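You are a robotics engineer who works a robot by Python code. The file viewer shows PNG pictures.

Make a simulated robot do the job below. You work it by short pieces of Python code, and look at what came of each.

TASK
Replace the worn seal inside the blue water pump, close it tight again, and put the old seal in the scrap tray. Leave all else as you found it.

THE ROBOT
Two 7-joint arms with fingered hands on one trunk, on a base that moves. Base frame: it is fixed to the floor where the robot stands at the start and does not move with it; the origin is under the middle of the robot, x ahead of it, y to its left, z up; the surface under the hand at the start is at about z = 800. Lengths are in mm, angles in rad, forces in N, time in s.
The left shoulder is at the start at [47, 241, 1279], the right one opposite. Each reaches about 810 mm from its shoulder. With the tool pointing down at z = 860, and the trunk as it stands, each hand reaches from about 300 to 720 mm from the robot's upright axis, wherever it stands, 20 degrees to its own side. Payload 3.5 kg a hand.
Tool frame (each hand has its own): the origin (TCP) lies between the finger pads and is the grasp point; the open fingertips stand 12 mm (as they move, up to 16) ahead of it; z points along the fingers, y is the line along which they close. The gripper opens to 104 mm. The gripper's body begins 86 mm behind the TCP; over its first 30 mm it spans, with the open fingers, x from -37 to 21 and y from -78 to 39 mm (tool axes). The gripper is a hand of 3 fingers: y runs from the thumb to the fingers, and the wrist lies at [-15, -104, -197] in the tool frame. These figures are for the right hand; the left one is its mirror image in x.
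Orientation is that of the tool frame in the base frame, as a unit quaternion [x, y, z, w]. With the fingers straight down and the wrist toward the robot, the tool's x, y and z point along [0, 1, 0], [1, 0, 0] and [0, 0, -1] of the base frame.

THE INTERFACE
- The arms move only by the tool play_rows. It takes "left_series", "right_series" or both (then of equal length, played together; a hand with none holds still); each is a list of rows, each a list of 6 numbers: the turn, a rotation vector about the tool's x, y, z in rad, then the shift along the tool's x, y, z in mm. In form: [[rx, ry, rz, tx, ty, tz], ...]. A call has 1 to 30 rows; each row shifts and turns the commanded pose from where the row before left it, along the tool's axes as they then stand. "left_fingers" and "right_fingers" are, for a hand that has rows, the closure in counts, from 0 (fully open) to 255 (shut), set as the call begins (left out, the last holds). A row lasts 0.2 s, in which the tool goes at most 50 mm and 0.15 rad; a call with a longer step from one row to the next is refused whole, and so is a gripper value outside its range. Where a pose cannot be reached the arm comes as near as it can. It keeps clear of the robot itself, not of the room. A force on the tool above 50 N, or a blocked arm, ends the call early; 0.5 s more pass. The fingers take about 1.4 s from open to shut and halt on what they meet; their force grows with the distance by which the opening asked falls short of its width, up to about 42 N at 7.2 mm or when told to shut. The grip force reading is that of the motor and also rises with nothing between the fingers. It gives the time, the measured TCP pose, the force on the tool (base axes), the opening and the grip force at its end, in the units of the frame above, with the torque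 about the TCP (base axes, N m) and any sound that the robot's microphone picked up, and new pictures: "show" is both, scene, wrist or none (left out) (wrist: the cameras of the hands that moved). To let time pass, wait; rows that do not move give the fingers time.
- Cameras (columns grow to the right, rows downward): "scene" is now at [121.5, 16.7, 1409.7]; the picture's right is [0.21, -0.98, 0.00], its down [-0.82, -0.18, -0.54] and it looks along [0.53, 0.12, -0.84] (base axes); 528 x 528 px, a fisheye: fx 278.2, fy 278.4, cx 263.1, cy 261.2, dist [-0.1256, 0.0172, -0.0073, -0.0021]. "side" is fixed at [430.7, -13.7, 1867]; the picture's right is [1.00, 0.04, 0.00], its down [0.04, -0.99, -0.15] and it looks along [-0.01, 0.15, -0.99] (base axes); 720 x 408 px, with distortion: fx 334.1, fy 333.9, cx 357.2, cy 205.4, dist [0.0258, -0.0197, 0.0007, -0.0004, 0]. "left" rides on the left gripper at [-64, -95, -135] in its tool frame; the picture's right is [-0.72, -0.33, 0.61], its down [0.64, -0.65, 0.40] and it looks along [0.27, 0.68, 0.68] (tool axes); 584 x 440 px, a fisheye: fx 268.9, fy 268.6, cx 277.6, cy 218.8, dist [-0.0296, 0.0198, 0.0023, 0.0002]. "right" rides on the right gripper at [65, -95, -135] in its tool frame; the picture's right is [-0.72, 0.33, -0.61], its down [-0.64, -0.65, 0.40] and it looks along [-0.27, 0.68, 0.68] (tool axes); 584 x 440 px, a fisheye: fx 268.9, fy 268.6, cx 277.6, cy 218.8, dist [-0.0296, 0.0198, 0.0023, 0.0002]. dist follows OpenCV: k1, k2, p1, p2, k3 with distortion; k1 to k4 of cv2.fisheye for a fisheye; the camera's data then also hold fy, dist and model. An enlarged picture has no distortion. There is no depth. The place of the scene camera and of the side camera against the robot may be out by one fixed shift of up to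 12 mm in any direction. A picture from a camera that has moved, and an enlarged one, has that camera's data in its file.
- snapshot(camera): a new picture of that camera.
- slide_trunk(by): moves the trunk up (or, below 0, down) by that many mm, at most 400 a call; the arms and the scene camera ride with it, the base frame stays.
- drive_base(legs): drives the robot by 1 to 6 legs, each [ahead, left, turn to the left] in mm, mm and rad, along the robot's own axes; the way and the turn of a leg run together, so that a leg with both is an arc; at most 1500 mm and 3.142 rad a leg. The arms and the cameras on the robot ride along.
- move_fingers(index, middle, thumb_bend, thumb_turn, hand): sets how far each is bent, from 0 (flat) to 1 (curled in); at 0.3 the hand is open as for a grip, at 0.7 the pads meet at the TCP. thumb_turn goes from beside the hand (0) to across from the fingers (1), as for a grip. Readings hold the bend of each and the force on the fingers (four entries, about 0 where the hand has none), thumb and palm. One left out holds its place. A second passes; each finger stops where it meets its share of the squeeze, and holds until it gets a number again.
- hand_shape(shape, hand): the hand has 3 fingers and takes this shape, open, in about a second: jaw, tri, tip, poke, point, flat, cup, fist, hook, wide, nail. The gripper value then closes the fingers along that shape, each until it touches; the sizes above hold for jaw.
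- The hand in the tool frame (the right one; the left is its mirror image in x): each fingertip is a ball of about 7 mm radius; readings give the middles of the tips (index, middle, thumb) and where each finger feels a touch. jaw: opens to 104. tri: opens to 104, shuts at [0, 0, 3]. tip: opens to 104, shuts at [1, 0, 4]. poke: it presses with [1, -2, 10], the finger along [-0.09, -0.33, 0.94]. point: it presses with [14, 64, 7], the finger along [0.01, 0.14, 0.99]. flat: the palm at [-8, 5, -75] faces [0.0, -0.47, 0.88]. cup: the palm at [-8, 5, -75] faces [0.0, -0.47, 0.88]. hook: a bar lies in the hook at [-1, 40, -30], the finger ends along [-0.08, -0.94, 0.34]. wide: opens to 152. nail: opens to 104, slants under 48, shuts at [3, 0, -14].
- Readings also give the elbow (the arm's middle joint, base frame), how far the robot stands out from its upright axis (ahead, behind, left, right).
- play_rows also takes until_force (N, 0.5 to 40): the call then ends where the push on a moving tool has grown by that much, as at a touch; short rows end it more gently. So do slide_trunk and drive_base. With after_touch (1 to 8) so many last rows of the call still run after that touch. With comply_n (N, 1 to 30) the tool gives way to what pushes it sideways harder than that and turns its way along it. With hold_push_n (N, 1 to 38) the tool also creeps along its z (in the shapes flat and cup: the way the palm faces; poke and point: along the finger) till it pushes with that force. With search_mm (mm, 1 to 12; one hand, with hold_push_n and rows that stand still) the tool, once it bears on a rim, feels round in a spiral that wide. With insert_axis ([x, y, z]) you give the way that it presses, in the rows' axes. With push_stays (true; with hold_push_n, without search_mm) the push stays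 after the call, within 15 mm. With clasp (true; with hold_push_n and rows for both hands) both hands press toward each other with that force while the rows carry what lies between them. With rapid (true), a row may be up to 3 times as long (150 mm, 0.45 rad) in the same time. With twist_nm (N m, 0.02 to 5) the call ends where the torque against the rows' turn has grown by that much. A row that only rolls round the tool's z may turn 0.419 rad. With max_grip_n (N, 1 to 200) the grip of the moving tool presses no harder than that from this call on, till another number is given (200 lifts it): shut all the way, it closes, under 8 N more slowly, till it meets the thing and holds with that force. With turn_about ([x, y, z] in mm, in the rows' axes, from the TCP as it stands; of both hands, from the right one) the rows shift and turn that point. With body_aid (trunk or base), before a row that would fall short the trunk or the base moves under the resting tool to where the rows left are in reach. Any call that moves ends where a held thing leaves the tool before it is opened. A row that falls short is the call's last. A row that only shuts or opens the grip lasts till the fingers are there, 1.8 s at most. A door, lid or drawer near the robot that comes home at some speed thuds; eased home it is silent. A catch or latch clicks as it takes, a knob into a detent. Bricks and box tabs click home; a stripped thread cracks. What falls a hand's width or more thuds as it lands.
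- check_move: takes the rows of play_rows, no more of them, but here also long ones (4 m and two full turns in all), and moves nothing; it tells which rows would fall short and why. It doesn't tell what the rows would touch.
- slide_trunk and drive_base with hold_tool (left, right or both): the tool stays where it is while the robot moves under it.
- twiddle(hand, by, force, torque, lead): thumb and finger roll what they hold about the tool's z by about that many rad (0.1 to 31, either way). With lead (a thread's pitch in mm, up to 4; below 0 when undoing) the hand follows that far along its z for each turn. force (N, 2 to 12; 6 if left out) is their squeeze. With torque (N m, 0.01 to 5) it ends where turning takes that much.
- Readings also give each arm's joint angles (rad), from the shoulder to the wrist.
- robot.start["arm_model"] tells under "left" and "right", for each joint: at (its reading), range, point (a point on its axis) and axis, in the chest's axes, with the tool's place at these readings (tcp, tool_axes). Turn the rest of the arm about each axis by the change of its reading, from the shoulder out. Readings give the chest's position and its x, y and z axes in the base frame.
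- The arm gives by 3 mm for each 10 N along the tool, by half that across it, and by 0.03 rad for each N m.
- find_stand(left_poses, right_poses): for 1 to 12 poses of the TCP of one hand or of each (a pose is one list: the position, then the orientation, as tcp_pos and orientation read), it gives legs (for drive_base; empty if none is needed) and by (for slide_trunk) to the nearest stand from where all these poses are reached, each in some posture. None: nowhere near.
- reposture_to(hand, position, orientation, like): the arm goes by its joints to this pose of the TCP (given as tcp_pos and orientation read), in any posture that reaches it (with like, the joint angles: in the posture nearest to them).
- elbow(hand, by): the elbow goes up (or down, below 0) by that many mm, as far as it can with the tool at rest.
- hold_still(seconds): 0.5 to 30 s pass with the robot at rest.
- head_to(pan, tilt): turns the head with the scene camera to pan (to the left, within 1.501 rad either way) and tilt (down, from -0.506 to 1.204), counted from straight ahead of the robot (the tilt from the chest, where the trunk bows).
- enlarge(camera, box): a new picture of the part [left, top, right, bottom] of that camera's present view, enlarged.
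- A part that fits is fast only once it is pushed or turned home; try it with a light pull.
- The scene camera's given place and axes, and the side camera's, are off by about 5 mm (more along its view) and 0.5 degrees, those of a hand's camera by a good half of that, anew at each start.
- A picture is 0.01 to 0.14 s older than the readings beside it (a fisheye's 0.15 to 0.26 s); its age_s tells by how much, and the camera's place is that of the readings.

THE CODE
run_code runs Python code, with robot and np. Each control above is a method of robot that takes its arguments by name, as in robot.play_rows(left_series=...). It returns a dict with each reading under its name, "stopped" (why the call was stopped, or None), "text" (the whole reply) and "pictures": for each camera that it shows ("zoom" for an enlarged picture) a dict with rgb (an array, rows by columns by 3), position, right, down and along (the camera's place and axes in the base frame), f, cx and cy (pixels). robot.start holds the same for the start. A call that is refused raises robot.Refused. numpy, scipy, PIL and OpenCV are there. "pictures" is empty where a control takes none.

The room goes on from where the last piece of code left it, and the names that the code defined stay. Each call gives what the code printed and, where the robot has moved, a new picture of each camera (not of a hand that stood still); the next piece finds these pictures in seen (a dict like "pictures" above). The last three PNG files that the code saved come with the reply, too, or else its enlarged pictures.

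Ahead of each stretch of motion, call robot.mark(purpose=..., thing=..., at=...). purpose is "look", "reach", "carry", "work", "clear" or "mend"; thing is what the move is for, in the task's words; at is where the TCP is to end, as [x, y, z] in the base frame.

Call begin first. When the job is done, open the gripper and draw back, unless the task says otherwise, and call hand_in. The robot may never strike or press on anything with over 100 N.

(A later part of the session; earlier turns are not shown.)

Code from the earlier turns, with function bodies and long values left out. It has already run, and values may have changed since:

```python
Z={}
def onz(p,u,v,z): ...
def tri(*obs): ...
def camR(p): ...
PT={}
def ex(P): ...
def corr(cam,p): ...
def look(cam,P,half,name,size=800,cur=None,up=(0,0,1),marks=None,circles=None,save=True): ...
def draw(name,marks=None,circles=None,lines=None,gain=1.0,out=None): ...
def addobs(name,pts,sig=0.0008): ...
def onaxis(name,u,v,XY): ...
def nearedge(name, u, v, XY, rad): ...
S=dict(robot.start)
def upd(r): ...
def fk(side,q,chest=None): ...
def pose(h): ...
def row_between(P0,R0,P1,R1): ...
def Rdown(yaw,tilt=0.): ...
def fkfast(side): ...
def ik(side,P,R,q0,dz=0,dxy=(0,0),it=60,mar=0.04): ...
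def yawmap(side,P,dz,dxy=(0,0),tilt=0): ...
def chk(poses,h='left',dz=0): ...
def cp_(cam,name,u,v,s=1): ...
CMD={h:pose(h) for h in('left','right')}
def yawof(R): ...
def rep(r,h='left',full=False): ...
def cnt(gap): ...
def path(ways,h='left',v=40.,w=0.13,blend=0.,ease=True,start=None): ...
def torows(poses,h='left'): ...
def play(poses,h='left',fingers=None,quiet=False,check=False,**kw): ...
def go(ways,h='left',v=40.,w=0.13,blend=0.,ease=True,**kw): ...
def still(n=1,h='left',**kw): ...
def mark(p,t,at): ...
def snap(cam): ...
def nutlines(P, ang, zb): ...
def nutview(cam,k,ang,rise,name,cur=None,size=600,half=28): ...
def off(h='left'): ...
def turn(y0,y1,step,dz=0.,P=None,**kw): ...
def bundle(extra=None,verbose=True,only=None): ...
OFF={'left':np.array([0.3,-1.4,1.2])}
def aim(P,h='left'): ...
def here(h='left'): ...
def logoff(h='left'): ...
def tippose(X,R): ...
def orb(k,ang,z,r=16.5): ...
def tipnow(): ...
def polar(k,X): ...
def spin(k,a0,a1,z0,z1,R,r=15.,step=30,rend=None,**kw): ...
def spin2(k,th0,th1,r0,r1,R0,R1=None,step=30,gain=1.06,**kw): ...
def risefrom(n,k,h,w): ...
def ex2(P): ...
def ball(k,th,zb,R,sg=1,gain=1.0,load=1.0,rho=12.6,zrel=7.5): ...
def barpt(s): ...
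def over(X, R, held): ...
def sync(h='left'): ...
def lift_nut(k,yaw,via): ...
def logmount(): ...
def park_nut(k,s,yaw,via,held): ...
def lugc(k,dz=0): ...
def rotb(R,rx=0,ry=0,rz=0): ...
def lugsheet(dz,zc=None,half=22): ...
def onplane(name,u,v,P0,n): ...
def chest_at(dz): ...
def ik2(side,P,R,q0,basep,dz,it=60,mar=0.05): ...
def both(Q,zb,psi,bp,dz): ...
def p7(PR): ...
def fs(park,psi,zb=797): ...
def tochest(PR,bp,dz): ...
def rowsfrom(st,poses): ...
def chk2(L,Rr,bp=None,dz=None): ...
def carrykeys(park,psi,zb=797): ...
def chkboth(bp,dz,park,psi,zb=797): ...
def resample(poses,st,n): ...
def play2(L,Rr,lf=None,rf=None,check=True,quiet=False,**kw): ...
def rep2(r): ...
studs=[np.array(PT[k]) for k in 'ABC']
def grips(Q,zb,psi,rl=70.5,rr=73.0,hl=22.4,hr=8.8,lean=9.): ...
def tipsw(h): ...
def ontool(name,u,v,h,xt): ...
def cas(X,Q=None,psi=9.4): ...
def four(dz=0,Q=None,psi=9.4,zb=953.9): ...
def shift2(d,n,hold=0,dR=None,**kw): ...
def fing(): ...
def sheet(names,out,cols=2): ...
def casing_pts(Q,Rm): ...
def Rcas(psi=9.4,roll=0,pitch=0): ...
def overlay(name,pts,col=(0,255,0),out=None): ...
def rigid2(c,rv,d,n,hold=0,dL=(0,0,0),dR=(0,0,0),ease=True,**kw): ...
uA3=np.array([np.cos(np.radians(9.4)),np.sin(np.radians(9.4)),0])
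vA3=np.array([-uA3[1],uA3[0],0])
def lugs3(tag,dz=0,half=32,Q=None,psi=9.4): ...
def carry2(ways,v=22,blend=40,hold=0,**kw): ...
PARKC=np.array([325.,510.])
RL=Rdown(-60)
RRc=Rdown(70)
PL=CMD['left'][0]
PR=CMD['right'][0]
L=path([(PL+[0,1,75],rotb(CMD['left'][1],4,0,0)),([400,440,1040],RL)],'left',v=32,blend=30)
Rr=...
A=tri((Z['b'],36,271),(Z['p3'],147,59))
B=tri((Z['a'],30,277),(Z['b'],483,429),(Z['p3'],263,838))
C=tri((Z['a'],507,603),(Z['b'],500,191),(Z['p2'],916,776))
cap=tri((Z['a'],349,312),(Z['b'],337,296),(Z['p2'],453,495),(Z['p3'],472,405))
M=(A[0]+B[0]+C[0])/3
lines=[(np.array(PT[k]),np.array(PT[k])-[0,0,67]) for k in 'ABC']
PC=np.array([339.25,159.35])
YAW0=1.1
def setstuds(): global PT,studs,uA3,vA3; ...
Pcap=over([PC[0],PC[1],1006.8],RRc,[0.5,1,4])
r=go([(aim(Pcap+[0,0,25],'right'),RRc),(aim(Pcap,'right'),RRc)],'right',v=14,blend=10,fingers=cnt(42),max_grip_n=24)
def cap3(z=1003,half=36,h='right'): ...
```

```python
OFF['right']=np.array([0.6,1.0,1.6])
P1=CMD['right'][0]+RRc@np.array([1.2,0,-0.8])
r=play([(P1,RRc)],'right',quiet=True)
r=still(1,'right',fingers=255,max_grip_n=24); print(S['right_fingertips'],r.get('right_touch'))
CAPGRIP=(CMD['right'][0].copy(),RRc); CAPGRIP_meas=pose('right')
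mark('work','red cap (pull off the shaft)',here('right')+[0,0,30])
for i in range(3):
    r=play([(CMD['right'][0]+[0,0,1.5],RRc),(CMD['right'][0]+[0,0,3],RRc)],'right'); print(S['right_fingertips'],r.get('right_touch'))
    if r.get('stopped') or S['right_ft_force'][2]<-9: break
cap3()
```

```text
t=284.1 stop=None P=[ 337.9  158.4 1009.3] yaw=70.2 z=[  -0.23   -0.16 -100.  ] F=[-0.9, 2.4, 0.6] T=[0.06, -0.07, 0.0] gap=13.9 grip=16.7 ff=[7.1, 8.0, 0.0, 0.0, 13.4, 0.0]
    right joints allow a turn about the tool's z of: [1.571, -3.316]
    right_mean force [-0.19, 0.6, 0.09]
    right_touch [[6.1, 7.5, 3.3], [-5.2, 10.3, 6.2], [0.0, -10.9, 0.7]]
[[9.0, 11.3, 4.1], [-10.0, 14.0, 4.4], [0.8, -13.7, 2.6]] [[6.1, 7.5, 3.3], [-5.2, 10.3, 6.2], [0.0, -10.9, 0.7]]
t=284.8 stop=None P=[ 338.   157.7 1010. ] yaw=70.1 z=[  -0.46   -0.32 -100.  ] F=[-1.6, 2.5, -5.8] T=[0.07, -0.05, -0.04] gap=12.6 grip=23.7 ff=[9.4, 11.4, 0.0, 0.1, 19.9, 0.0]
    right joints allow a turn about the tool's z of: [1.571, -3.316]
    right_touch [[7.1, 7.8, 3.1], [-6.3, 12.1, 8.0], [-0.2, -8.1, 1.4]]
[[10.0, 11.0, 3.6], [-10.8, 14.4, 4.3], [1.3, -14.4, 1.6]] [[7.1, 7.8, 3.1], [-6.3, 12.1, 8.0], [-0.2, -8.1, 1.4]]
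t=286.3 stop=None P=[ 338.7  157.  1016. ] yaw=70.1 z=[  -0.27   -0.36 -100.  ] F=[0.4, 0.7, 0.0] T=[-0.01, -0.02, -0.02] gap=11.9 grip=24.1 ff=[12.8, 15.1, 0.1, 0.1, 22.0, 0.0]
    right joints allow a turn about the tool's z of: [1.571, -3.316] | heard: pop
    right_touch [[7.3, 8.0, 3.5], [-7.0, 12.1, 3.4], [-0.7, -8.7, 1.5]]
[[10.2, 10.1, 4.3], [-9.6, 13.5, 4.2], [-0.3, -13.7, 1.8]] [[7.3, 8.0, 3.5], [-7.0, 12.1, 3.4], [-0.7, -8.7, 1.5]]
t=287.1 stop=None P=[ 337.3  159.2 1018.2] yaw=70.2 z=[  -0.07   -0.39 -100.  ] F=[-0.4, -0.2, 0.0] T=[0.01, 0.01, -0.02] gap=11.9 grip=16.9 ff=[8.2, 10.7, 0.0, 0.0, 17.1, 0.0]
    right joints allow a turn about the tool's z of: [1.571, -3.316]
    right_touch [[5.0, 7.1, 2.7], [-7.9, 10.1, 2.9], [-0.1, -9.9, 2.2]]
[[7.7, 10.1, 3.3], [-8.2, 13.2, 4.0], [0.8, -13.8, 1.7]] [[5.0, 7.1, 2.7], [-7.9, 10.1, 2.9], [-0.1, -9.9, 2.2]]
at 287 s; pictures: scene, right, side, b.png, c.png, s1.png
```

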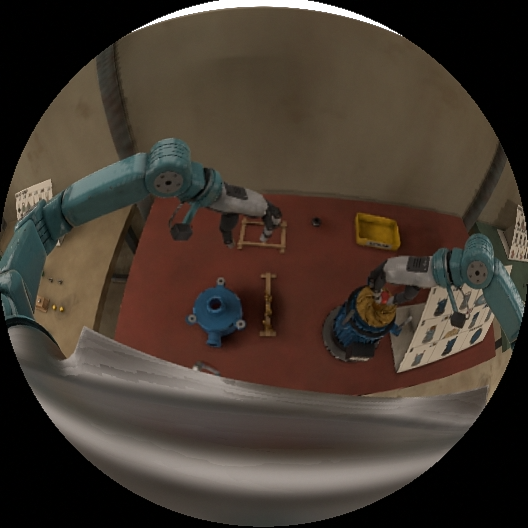

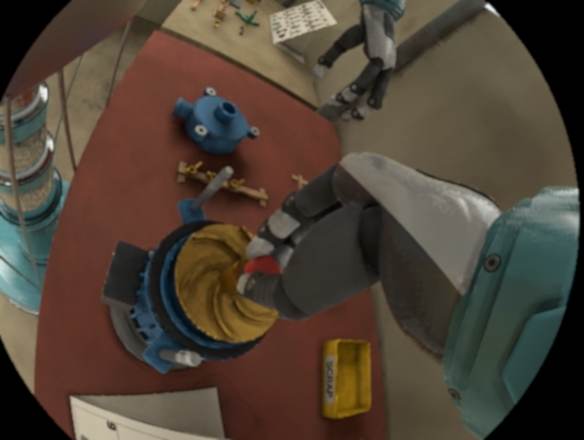

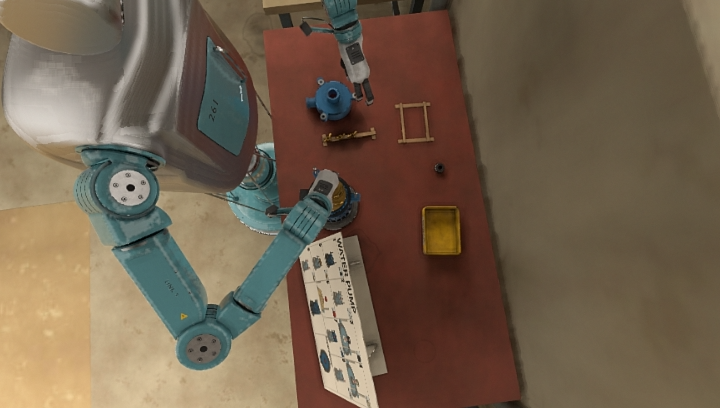

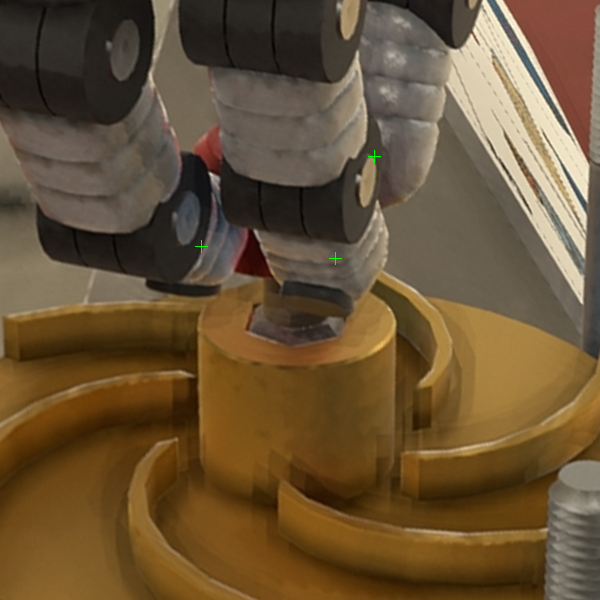

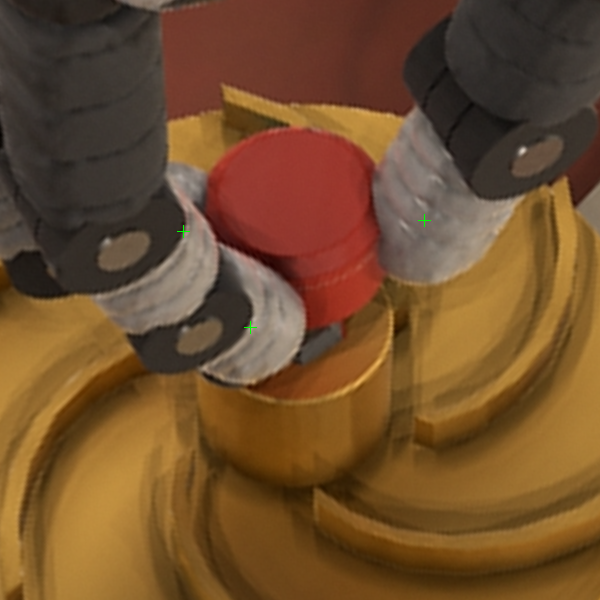

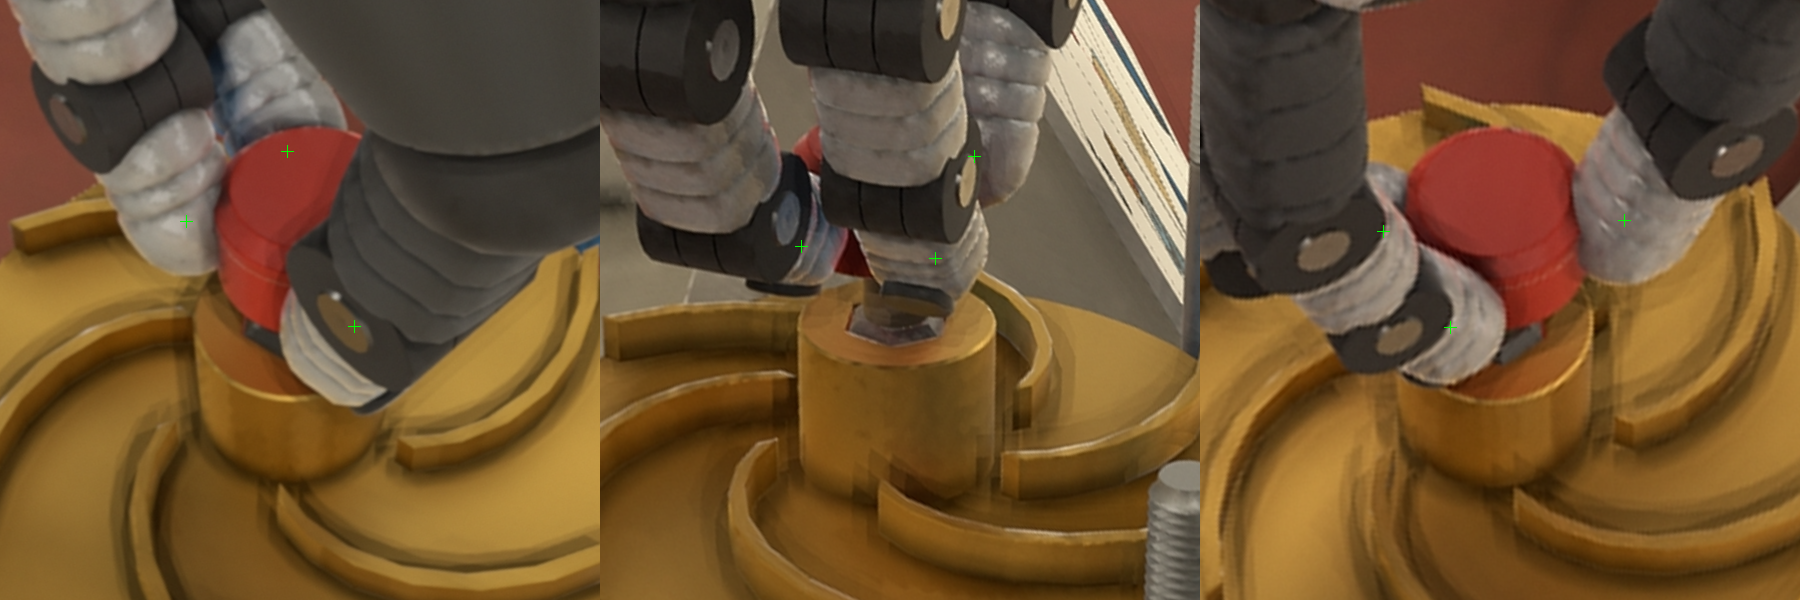

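```python
r=upd(robot.hand_shape(shape='tri',hand='left')); print(S['left_fingertips'])
RRw=Rdown(60); WAIT=np.array([262.,-30,1085])
PR=CMD['right'][0]
Rr=path([(PR+[0,0,45],RRc),(WAIT,RRw)],'right',v=26,blend=18)
Pimp=over([PC[0],PC[1],994.2],RL,[0.3,1,4])
L=path([(aim(Pimp+[0,0,55]),RL)],'left',v=38)
n=len(Rr)+3; L=[CMD['left']]*(n-len(L))+L; Rr=Rr+[Rr[-1]]*3
print(n)
mark('carry','red cap (held aside); left hand to the impeller',WAIT)
r=play2(L,Rr,lf=cnt(44),max_grip_n=16); print(S['right_fingertips'],S['left_fingertips'])
look('left',[PC[0],PC[1],1000],26,'a',size=600); look('right',[PC[0],PC[1],1000],26,'b',size=600); look('scene',[PC[0],PC[1],1000],26,'c',size=600)
look('left',[PC[0],PC[1],990],85,'d',size=600,marks=studs); look('right',[PC[0],PC[1],990],85,'e',size=600,marks=studs); look('scene',[PC[0],PC[1],990],85,'f',size=600,marks=studs)
sheet(list('abcdef'),'s1',3)
Z['imp0_left']=Z['d']; Z['imp0_right']=Z['e']; Z['imp0_scene']=Z['f']
```

```text
[[-8.7, 58.6, 3.0], [9.4, 59.3, 4.1], [0.7, -57.7, 1.9]]
15
t 291.6 stop None
 l: P=[ 336.9  160.  1053. ] d=[-0.19 -0.07  1.  ] yaw=-60.1 z=[ 0.73 -0.42] F=[-0.6, -0.6, -0.9] T=[0.02, 0.01, 0.0] gap=43.5 grip=0.1 ff=[0.0, 0.0, 0.0, 0.0, 0.0, 0.1] elbow=[297.3, 530.6, 1194.0]
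 r: P=[ 261.6  -29.7 1085.6] d=[-0.4  0.3  0.6] yaw=60.0 z=[-0.39  0.1 ] F=[0.3, -0.8, -0.2] T=[0.0, 0.01, -0.03] gap=13.6 grip=11.3 ff=[3.7, 6.5, 0.1, 0.0, 9.6, 0.0] elbow=[-14.0, -200.3, 1414.3]
    touch [[5.5, 6.5, 2.9], [-8.5, 10.2, 2.8], [-0.5, -10.5, 2.5]] tips [[8.7, 9.8, 3.8], [-8.3, 14.9, 3.2], [-0.3, -15.0, 2.5]]
[[8.7, 9.8, 3.8], [-8.3, 14.9, 3.2], [-0.3, -15.0, 2.5]] [[-9.2, 29.4, 3.6], [8.4, 29.0, 4.3], [1.0, -29.1, 3.5]]
at 292 s; pictures: scene, right, left, side, e.png, f.png, s1.png
```

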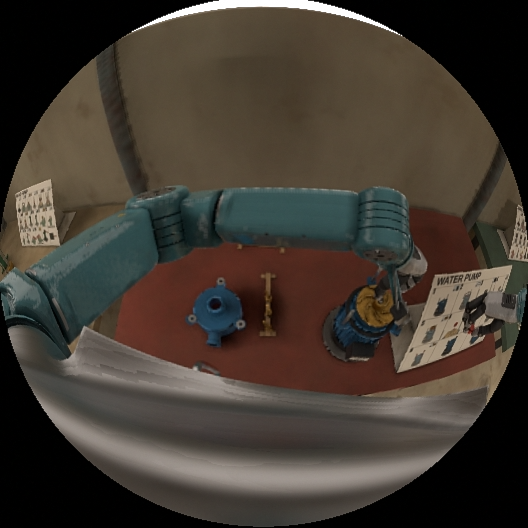

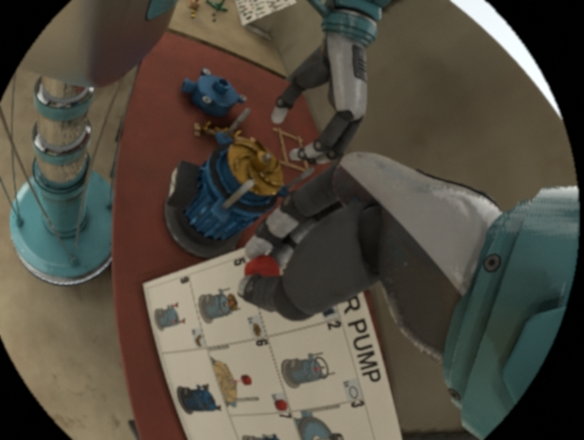

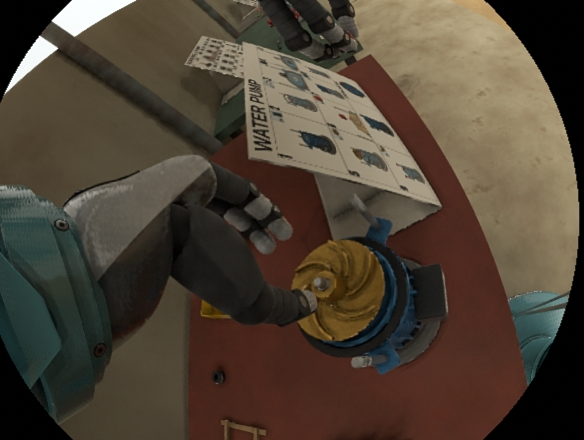

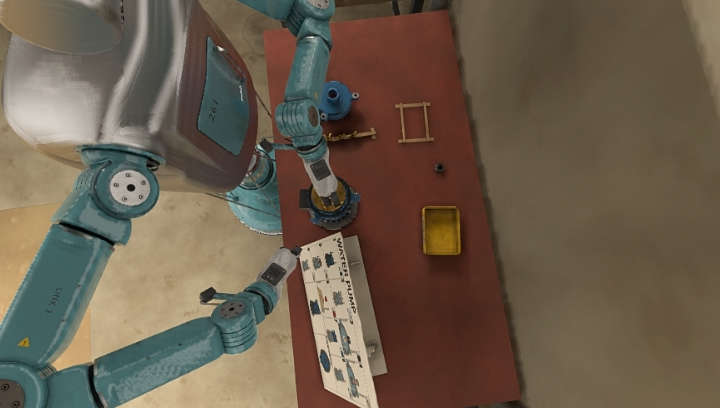

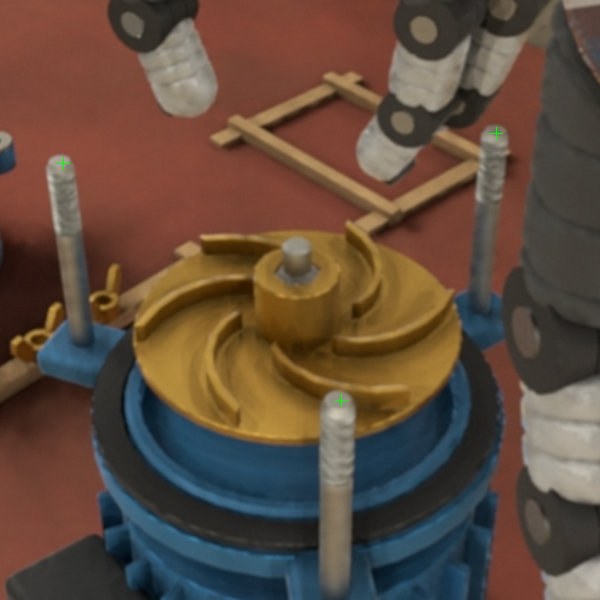

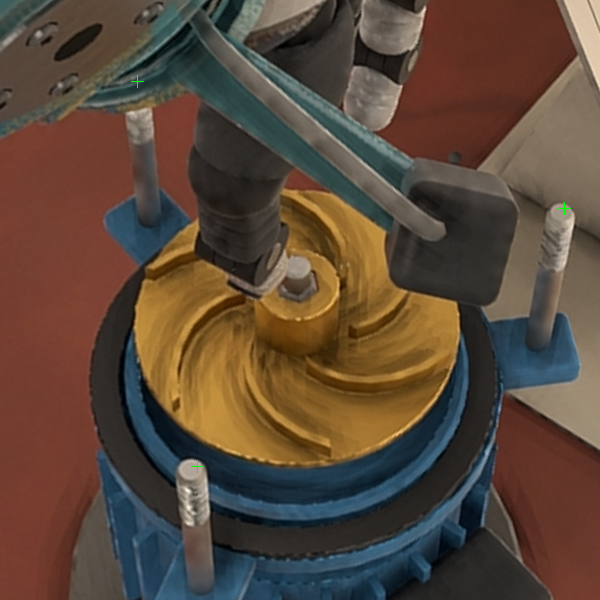

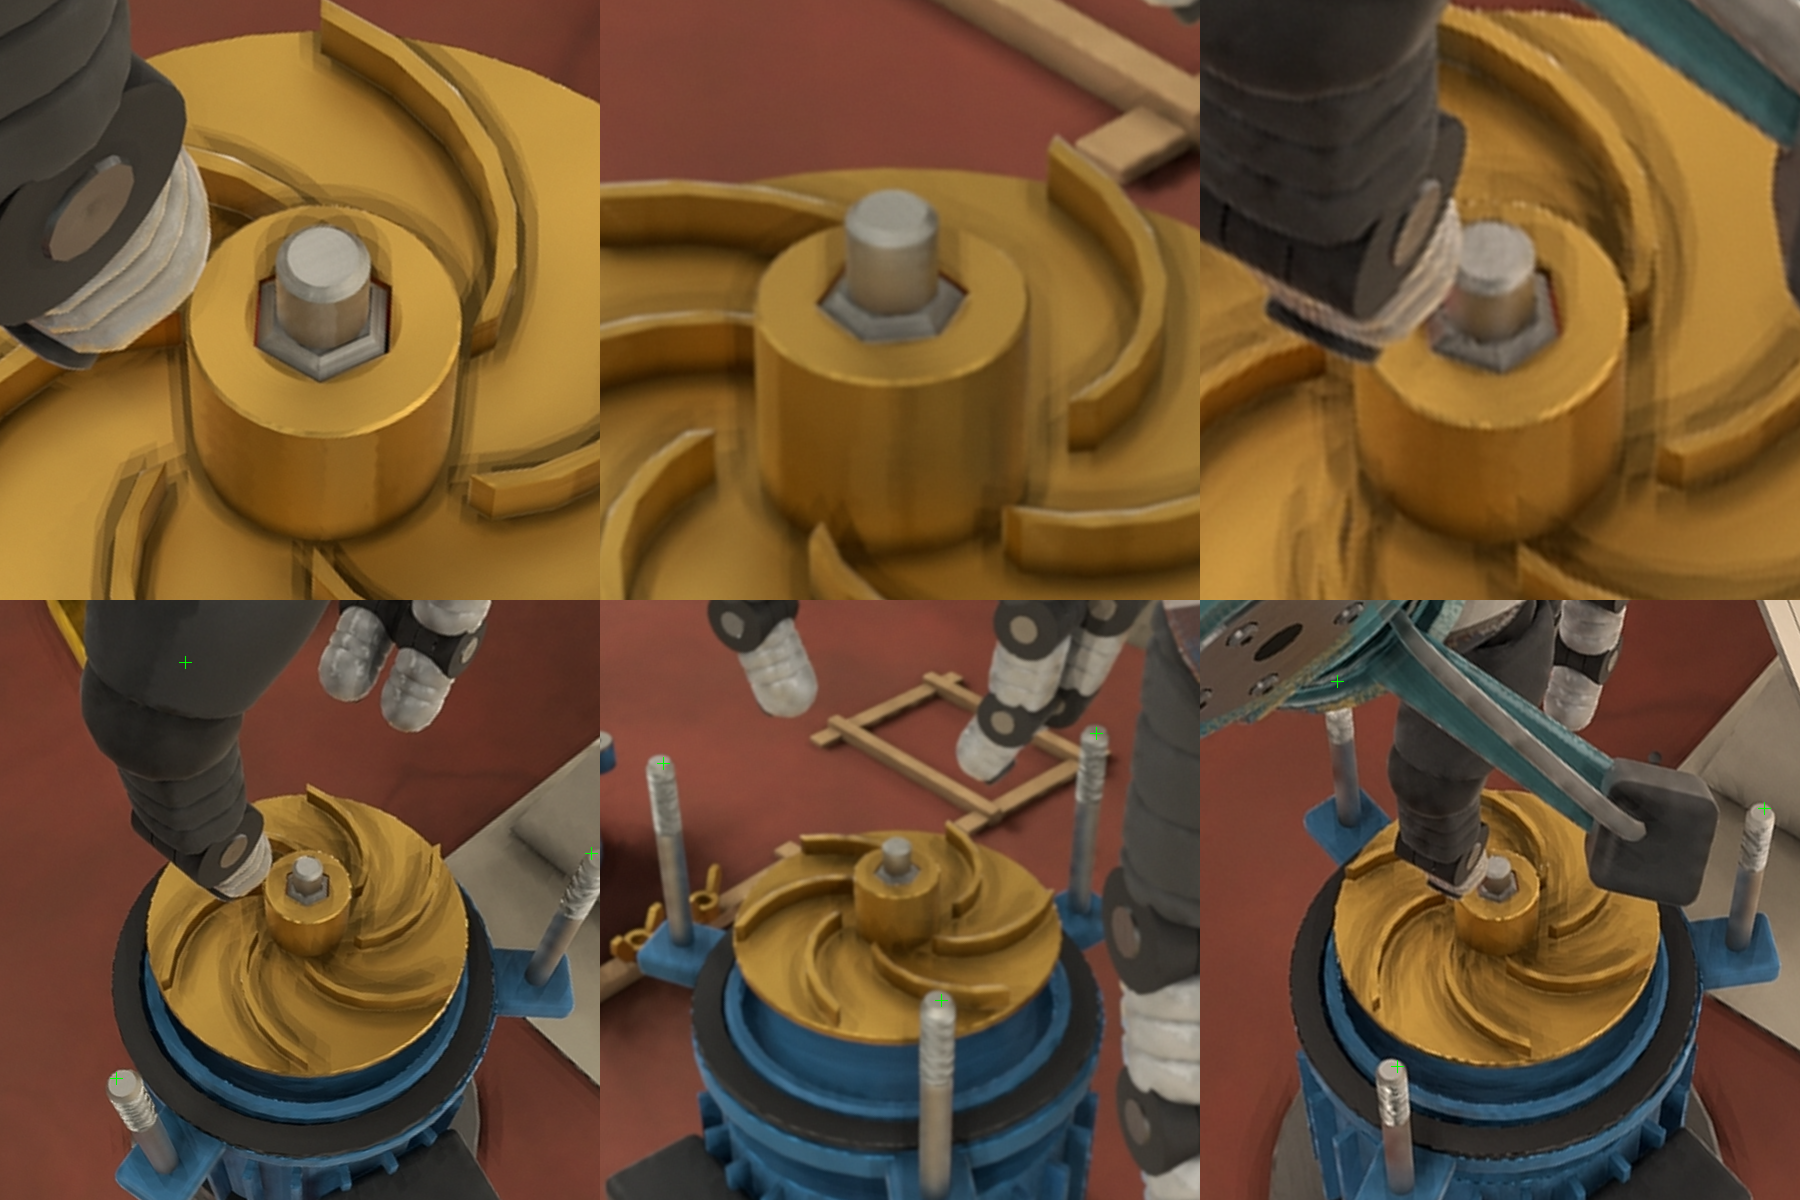

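```python
def intool(X,h='left'):
    P,R=pose(h); return R.T@(np.array(X)-P)
hubL=onz(Z['a'],325,320,999.2); print('left cam',hubL,'right',onz(Z['b'],291,303,999.2),'scene',onz(Z['c'],296,315,999.2))
print('tip',tri((Z['b'],291,213),(Z['c'],296,253)),tri((Z['a'],324,258),(Z['b'],291,213)))
hexL=[onz(Z['a'],u,v,999.2) for u,v in((321,381),(388,351),(390,288),(261,283),(255,346))]; hc=(hexL[1]+hexL[3]+hexL[2]+hexL[4])/4
print([ (round(np.degrees(np.arctan2(*(h-hc)[1::-1]))%60,1),round(np.linalg.norm((h-hc)[:2]),2)) for h in hexL])
tgt=np.array([PC[0],PC[1]])*0.4+hubL[:2]*0.6
OFF['left']=pose('left')[0]-CMD['left'][0]
Pimp=over([tgt[0],tgt[1],994.2],RL,[0.3,1,4]); print(Pimp,OFF['left'])
mark('reach','impeller',Pimp)
r=go([(aim(Pimp+[0,0,22]),RL),(aim(Pimp),RL)],v=14,blend=10,max_grip_n=24)
cap3(992,36,'left')
```

```text
left cam [336.84 158.08 999.2 ] right [338.99 160.24 999.2 ] scene [338.59 160.26 999.2 ]
tip (array([ 338.78,  160.2 , 1008.77]), [0.2, 0.2]) (array([ 336.99,  158.4 , 1010.14]), [0.72, 0.72])
[(np.float64(31.5), np.float64(6.5)), (np.float64(31.4), np.float64(6.53)), (np.float64(30.7), np.float64(6.54)), (np.float64(31.0), np.float64(6.47)), (np.float64(30.4), np.float64(6.62))]
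[337.04 159.3  998.2 ] [-0.19 -0.07  1.  ]
t=293.0 stop=None P=[340.  158.7 999.9] yaw=-60.1 z=[   0.73   -0.42 -100.  ] F=[-0.1, 0.7, 0.2] T=[0.02, 0.02, 0.0] gap=43.5 grip=0.0 ff=[0.1, 0.1, 0.1, 0.0, 0.1, 0.1]
    left joints allow a turn about the tool's z of: [1.571, -1.047]
at 293 s; pictures: scene, left, side, b.png, c.png, s1.png
```

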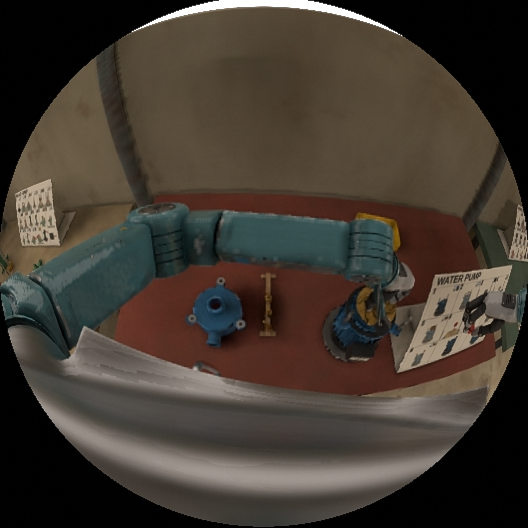

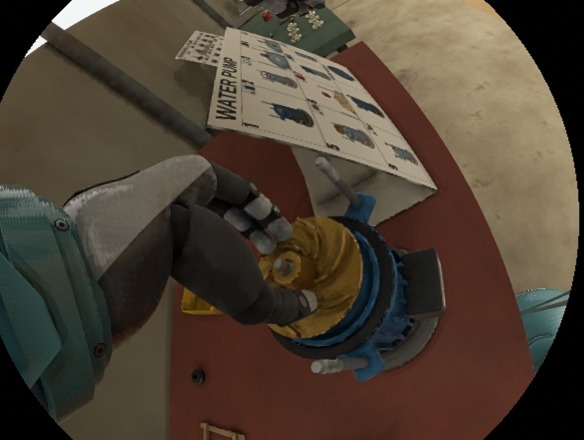

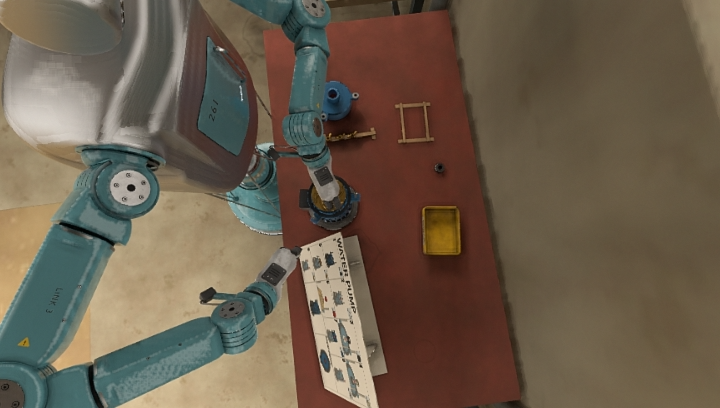

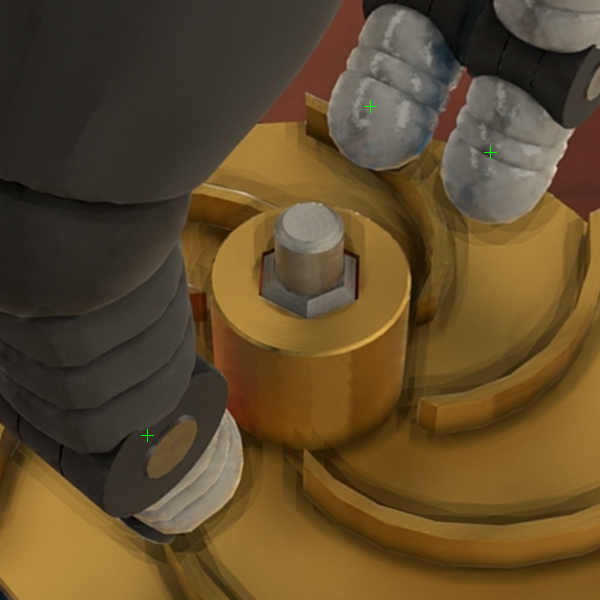

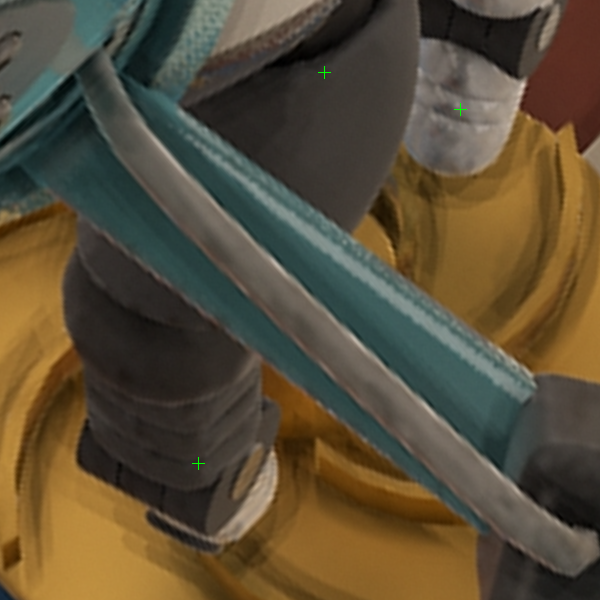

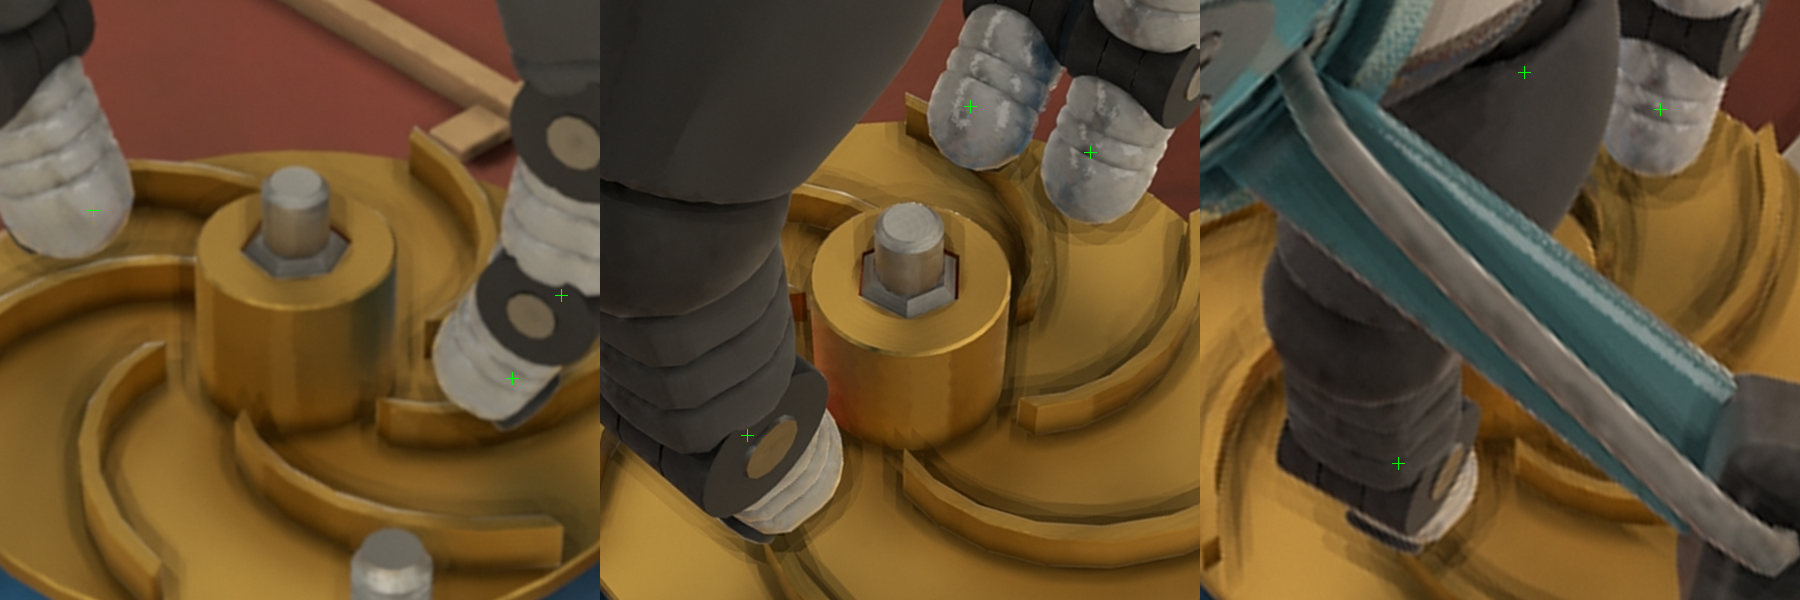

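```python
print('hub in tool',intool(onz(Z['b'],311,281,999.2)),intool(onz(Z['b'],311,281,1000.7)))
r=still(1,fingers=255,max_grip_n=24); print(S['left_fingertips'],r.get('left_touch'))
IMPGRIP=(CMD['left'][0].copy(),RL)
mark('work','impeller (lift off the shaft)',here()+[0,0,55])
r=play([(IMPGRIP[0]+[0,0,z],RL) for z in(1.5,4,7,10)]); print(S['left_fingertips'],r.get('left_touch'))
cap3(992,55,'left')
```

```text
hub in tool [-3.23 -2.95  0.66] [-3.92 -4.03 -0.85]
t=294.8 stop=None P=[339.7 158.6 999.7] yaw=-60.1 z=[   0.73   -0.42 -100.  ] F=[-0.8, 0.5, -0.5] T=[-0.03, -0.04, -0.05] gap=18.2 grip=16.8 ff=[6.9, 8.1, 0.1, 0.0, 14.9, 0.0]
    left joints allow a turn about the tool's z of: [1.571, -1.047]
    left_mean force [-0.1, -0.02, 0.13]
    left_touch [[-6.2, 10.5, 3.3], [8.7, 10.9, 2.7], [-0.1, -10.9, 1.7]]
[[-9.1, 13.4, 4.4], [9.2, 14.8, 3.4], [0.1, -15.8, 1.9]] [[-6.2, 10.5, 3.3], [8.7, 10.9, 2.7], [-0.1, -10.9, 1.7]]
t=296.0 stop=None P=[ 338.9  157.8 1007.3] yaw=-60.1 z=[   0.73   -0.42 -100.  ] F=[0.5, -0.5, -3.3] T=[-0.04, 0.0, 0.03] gap=15.1 grip=23.4 ff=[10.4, 13.0, 0.0, 0.0, 21.1, 0.0]
    left joints allow a turn about the tool's z of: [1.571, -1.047]
    left_touch [[-5.8, 8.5, 4.4], [8.4, 10.9, 3.5], [-0.3, -10.6, 3.6]]
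[[-9.1, 13.4, 4.4], [8.6, 15.8, 4.6], [0.1, -15.8, 1.9]] [[-5.8, 8.5, 4.4], [8.4, 10.9, 3.5], [-0.3, -10.6, 3.6]]
at 296 s; pictures: scene, left, side, b.png, c.png, s1.png
```

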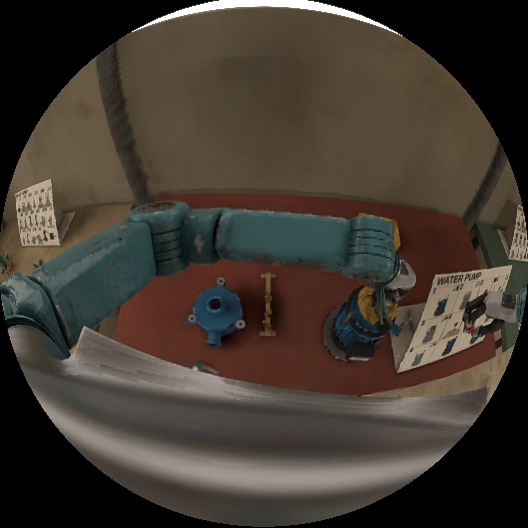

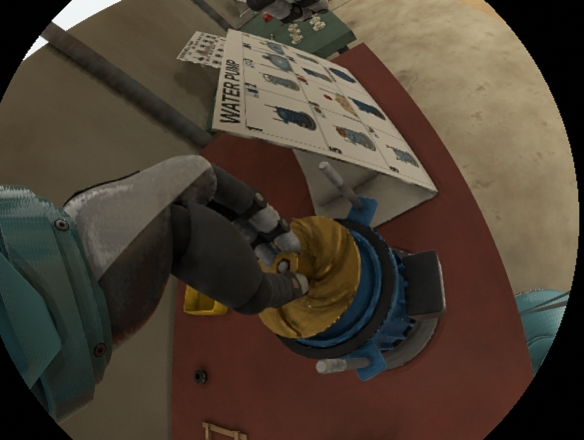

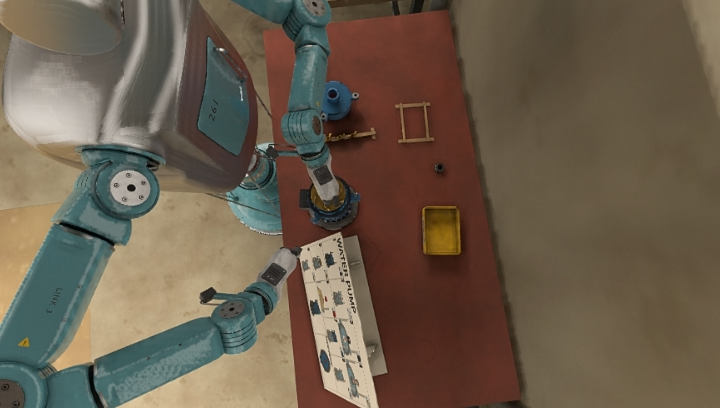

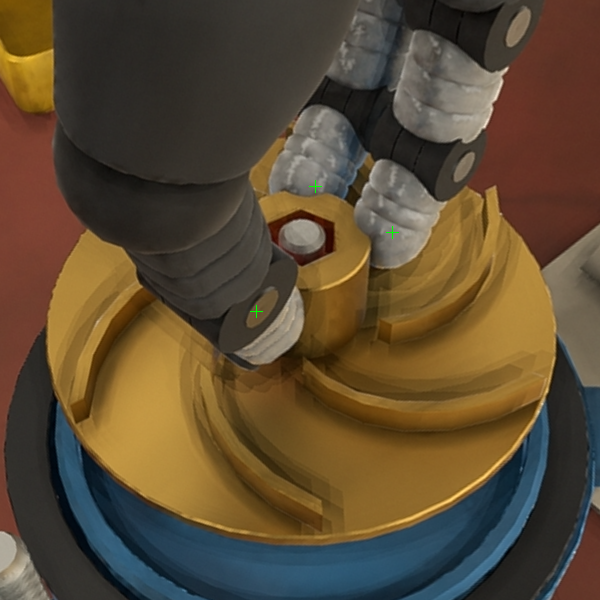

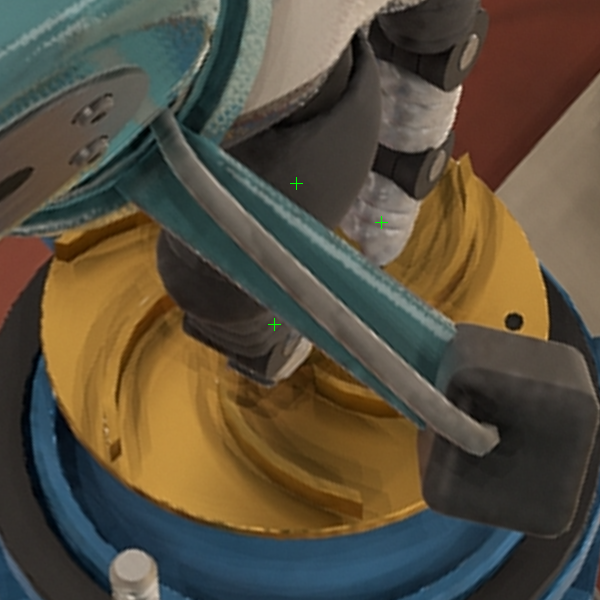

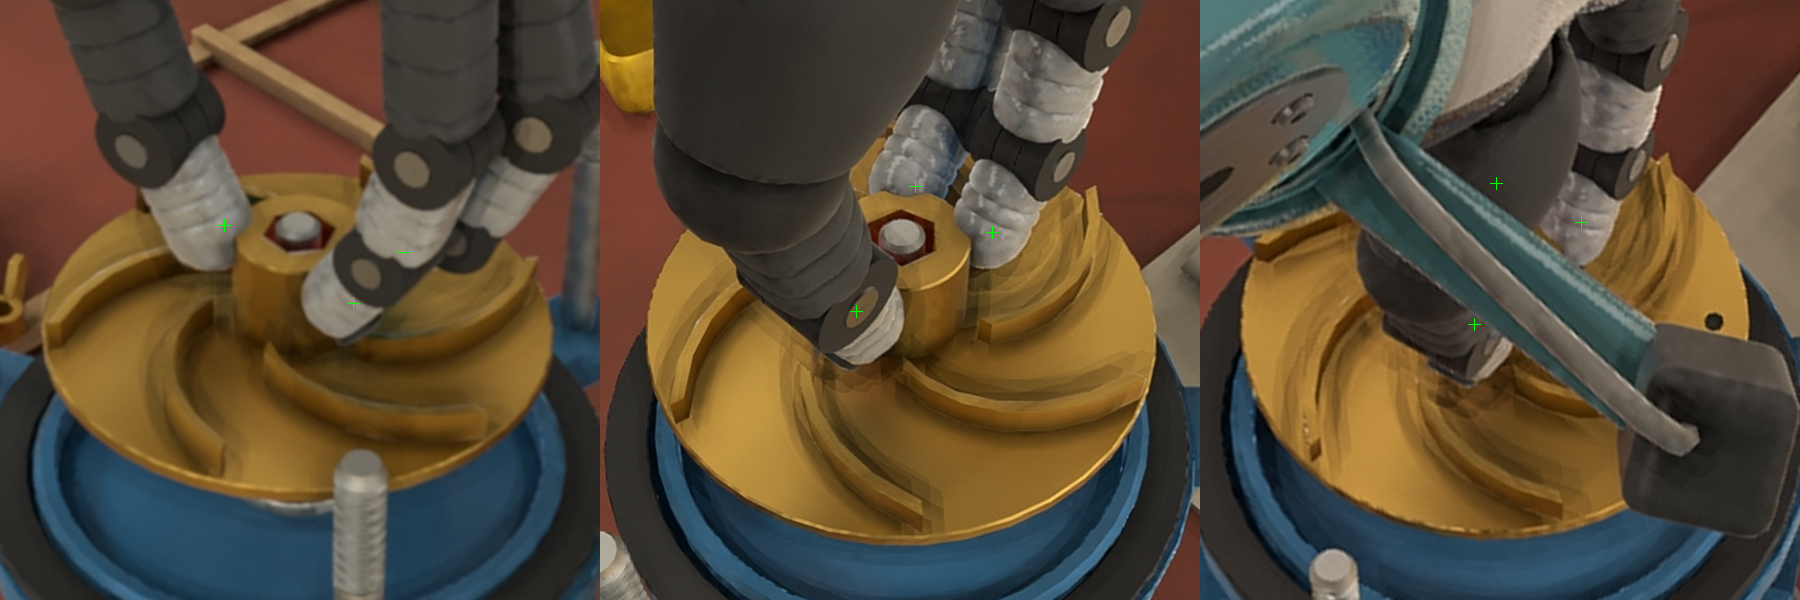

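```python
Z['imp_inhand']=Z['b']
ZT=800.5
IMPPARK=np.array([500.,285.,IMPGRIP[0][2]-(976.6-ZT)])
mark('carry','impeller',IMPPARK)
ways=[(IMPGRIP[0]+[0,0,62],RL),(np.r_[IMPGRIP[0][:2]*0.35+IMPPARK[:2]*0.65,IMPGRIP[0][2]+62],RL),(IMPPARK+[0,0,110],RL),(IMPPARK+[0,0,10],RL)]
r=go(ways,v=36,blend=18,check=True)
r=play([(IMPPARK+[0,0,z],RL) for z in(7,4,2,0,-1.5,-3,-4)],until_force=2.5); print(S['left_fingertips'],r.get('left_touch'))
look('left',[IMPPARK[0],IMPPARK[1],815],60,'a',size=600); look('scene',[IMPPARK[0],IMPPARK[1],815],60,'b',size=600)
look('scene',[PC[0],PC[1],975],40,'c',size=600); look('right',[PC[0],PC[1],975],40,'d',size=600)
sheet(list('abcd'),'s1',2)
```

```text
t=299.1 stop=None P=[501.6 284.6 833. ] yaw=-60.1 z=[   0.54   -0.48 -100.  ] F=[-0.4, 0.0, -2.4] T=[-0.01, 0.0, -0.01] gap=13.7 grip=24.0 ff=[10.4, 15.3, 0.1, 0.0, 22.0, 0.0]
    left joints allow a turn about the tool's z of: [0.0, 0.0]
    left_touch [[-5.9, 9.5, 3.1], [7.0, 10.8, 3.9], [1.2, -10.9, 2.9]]
t=301.1 stop=stopped in row 7 (left hand): the force on the tool changed by as much as was asked; the commanded pose now lies on the row's line, as far along as the tool got P=[502.5 284.2 822.5] yaw=-60.1 z=[   0.73   -0.42 -100.  ] F=[-1.1, -0.2, -2.5] T=[0.04, -0.02, 0.01] gap=13.3 grip=23.3 ff=[11.5, 16.1, 0.0, 0.0, 22.2, 0.1]
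    left joints allow a turn about the tool's z of: [0.0, 0.0] | stopped in row 7 (left hand): the force on the tool changed by as much as was asked; the commanded pose now lies on the row's line, as far along as the tool got
    left_touch [[-6.7, 9.1, 2.8], [6.6, 11.4, 4.3], [0.6, -12.5, 3.4]]
[[-8.2, 12.3, 3.5], [7.5, 14.7, 3.7], [1.0, -16.2, 2.5]] [[-6.7, 9.1, 2.8], [6.6, 11.4, 4.3], [0.6, -12.5, 3.4]]
at 301 s; pictures: scene, left, side, c.png, d.png, s1.png
```

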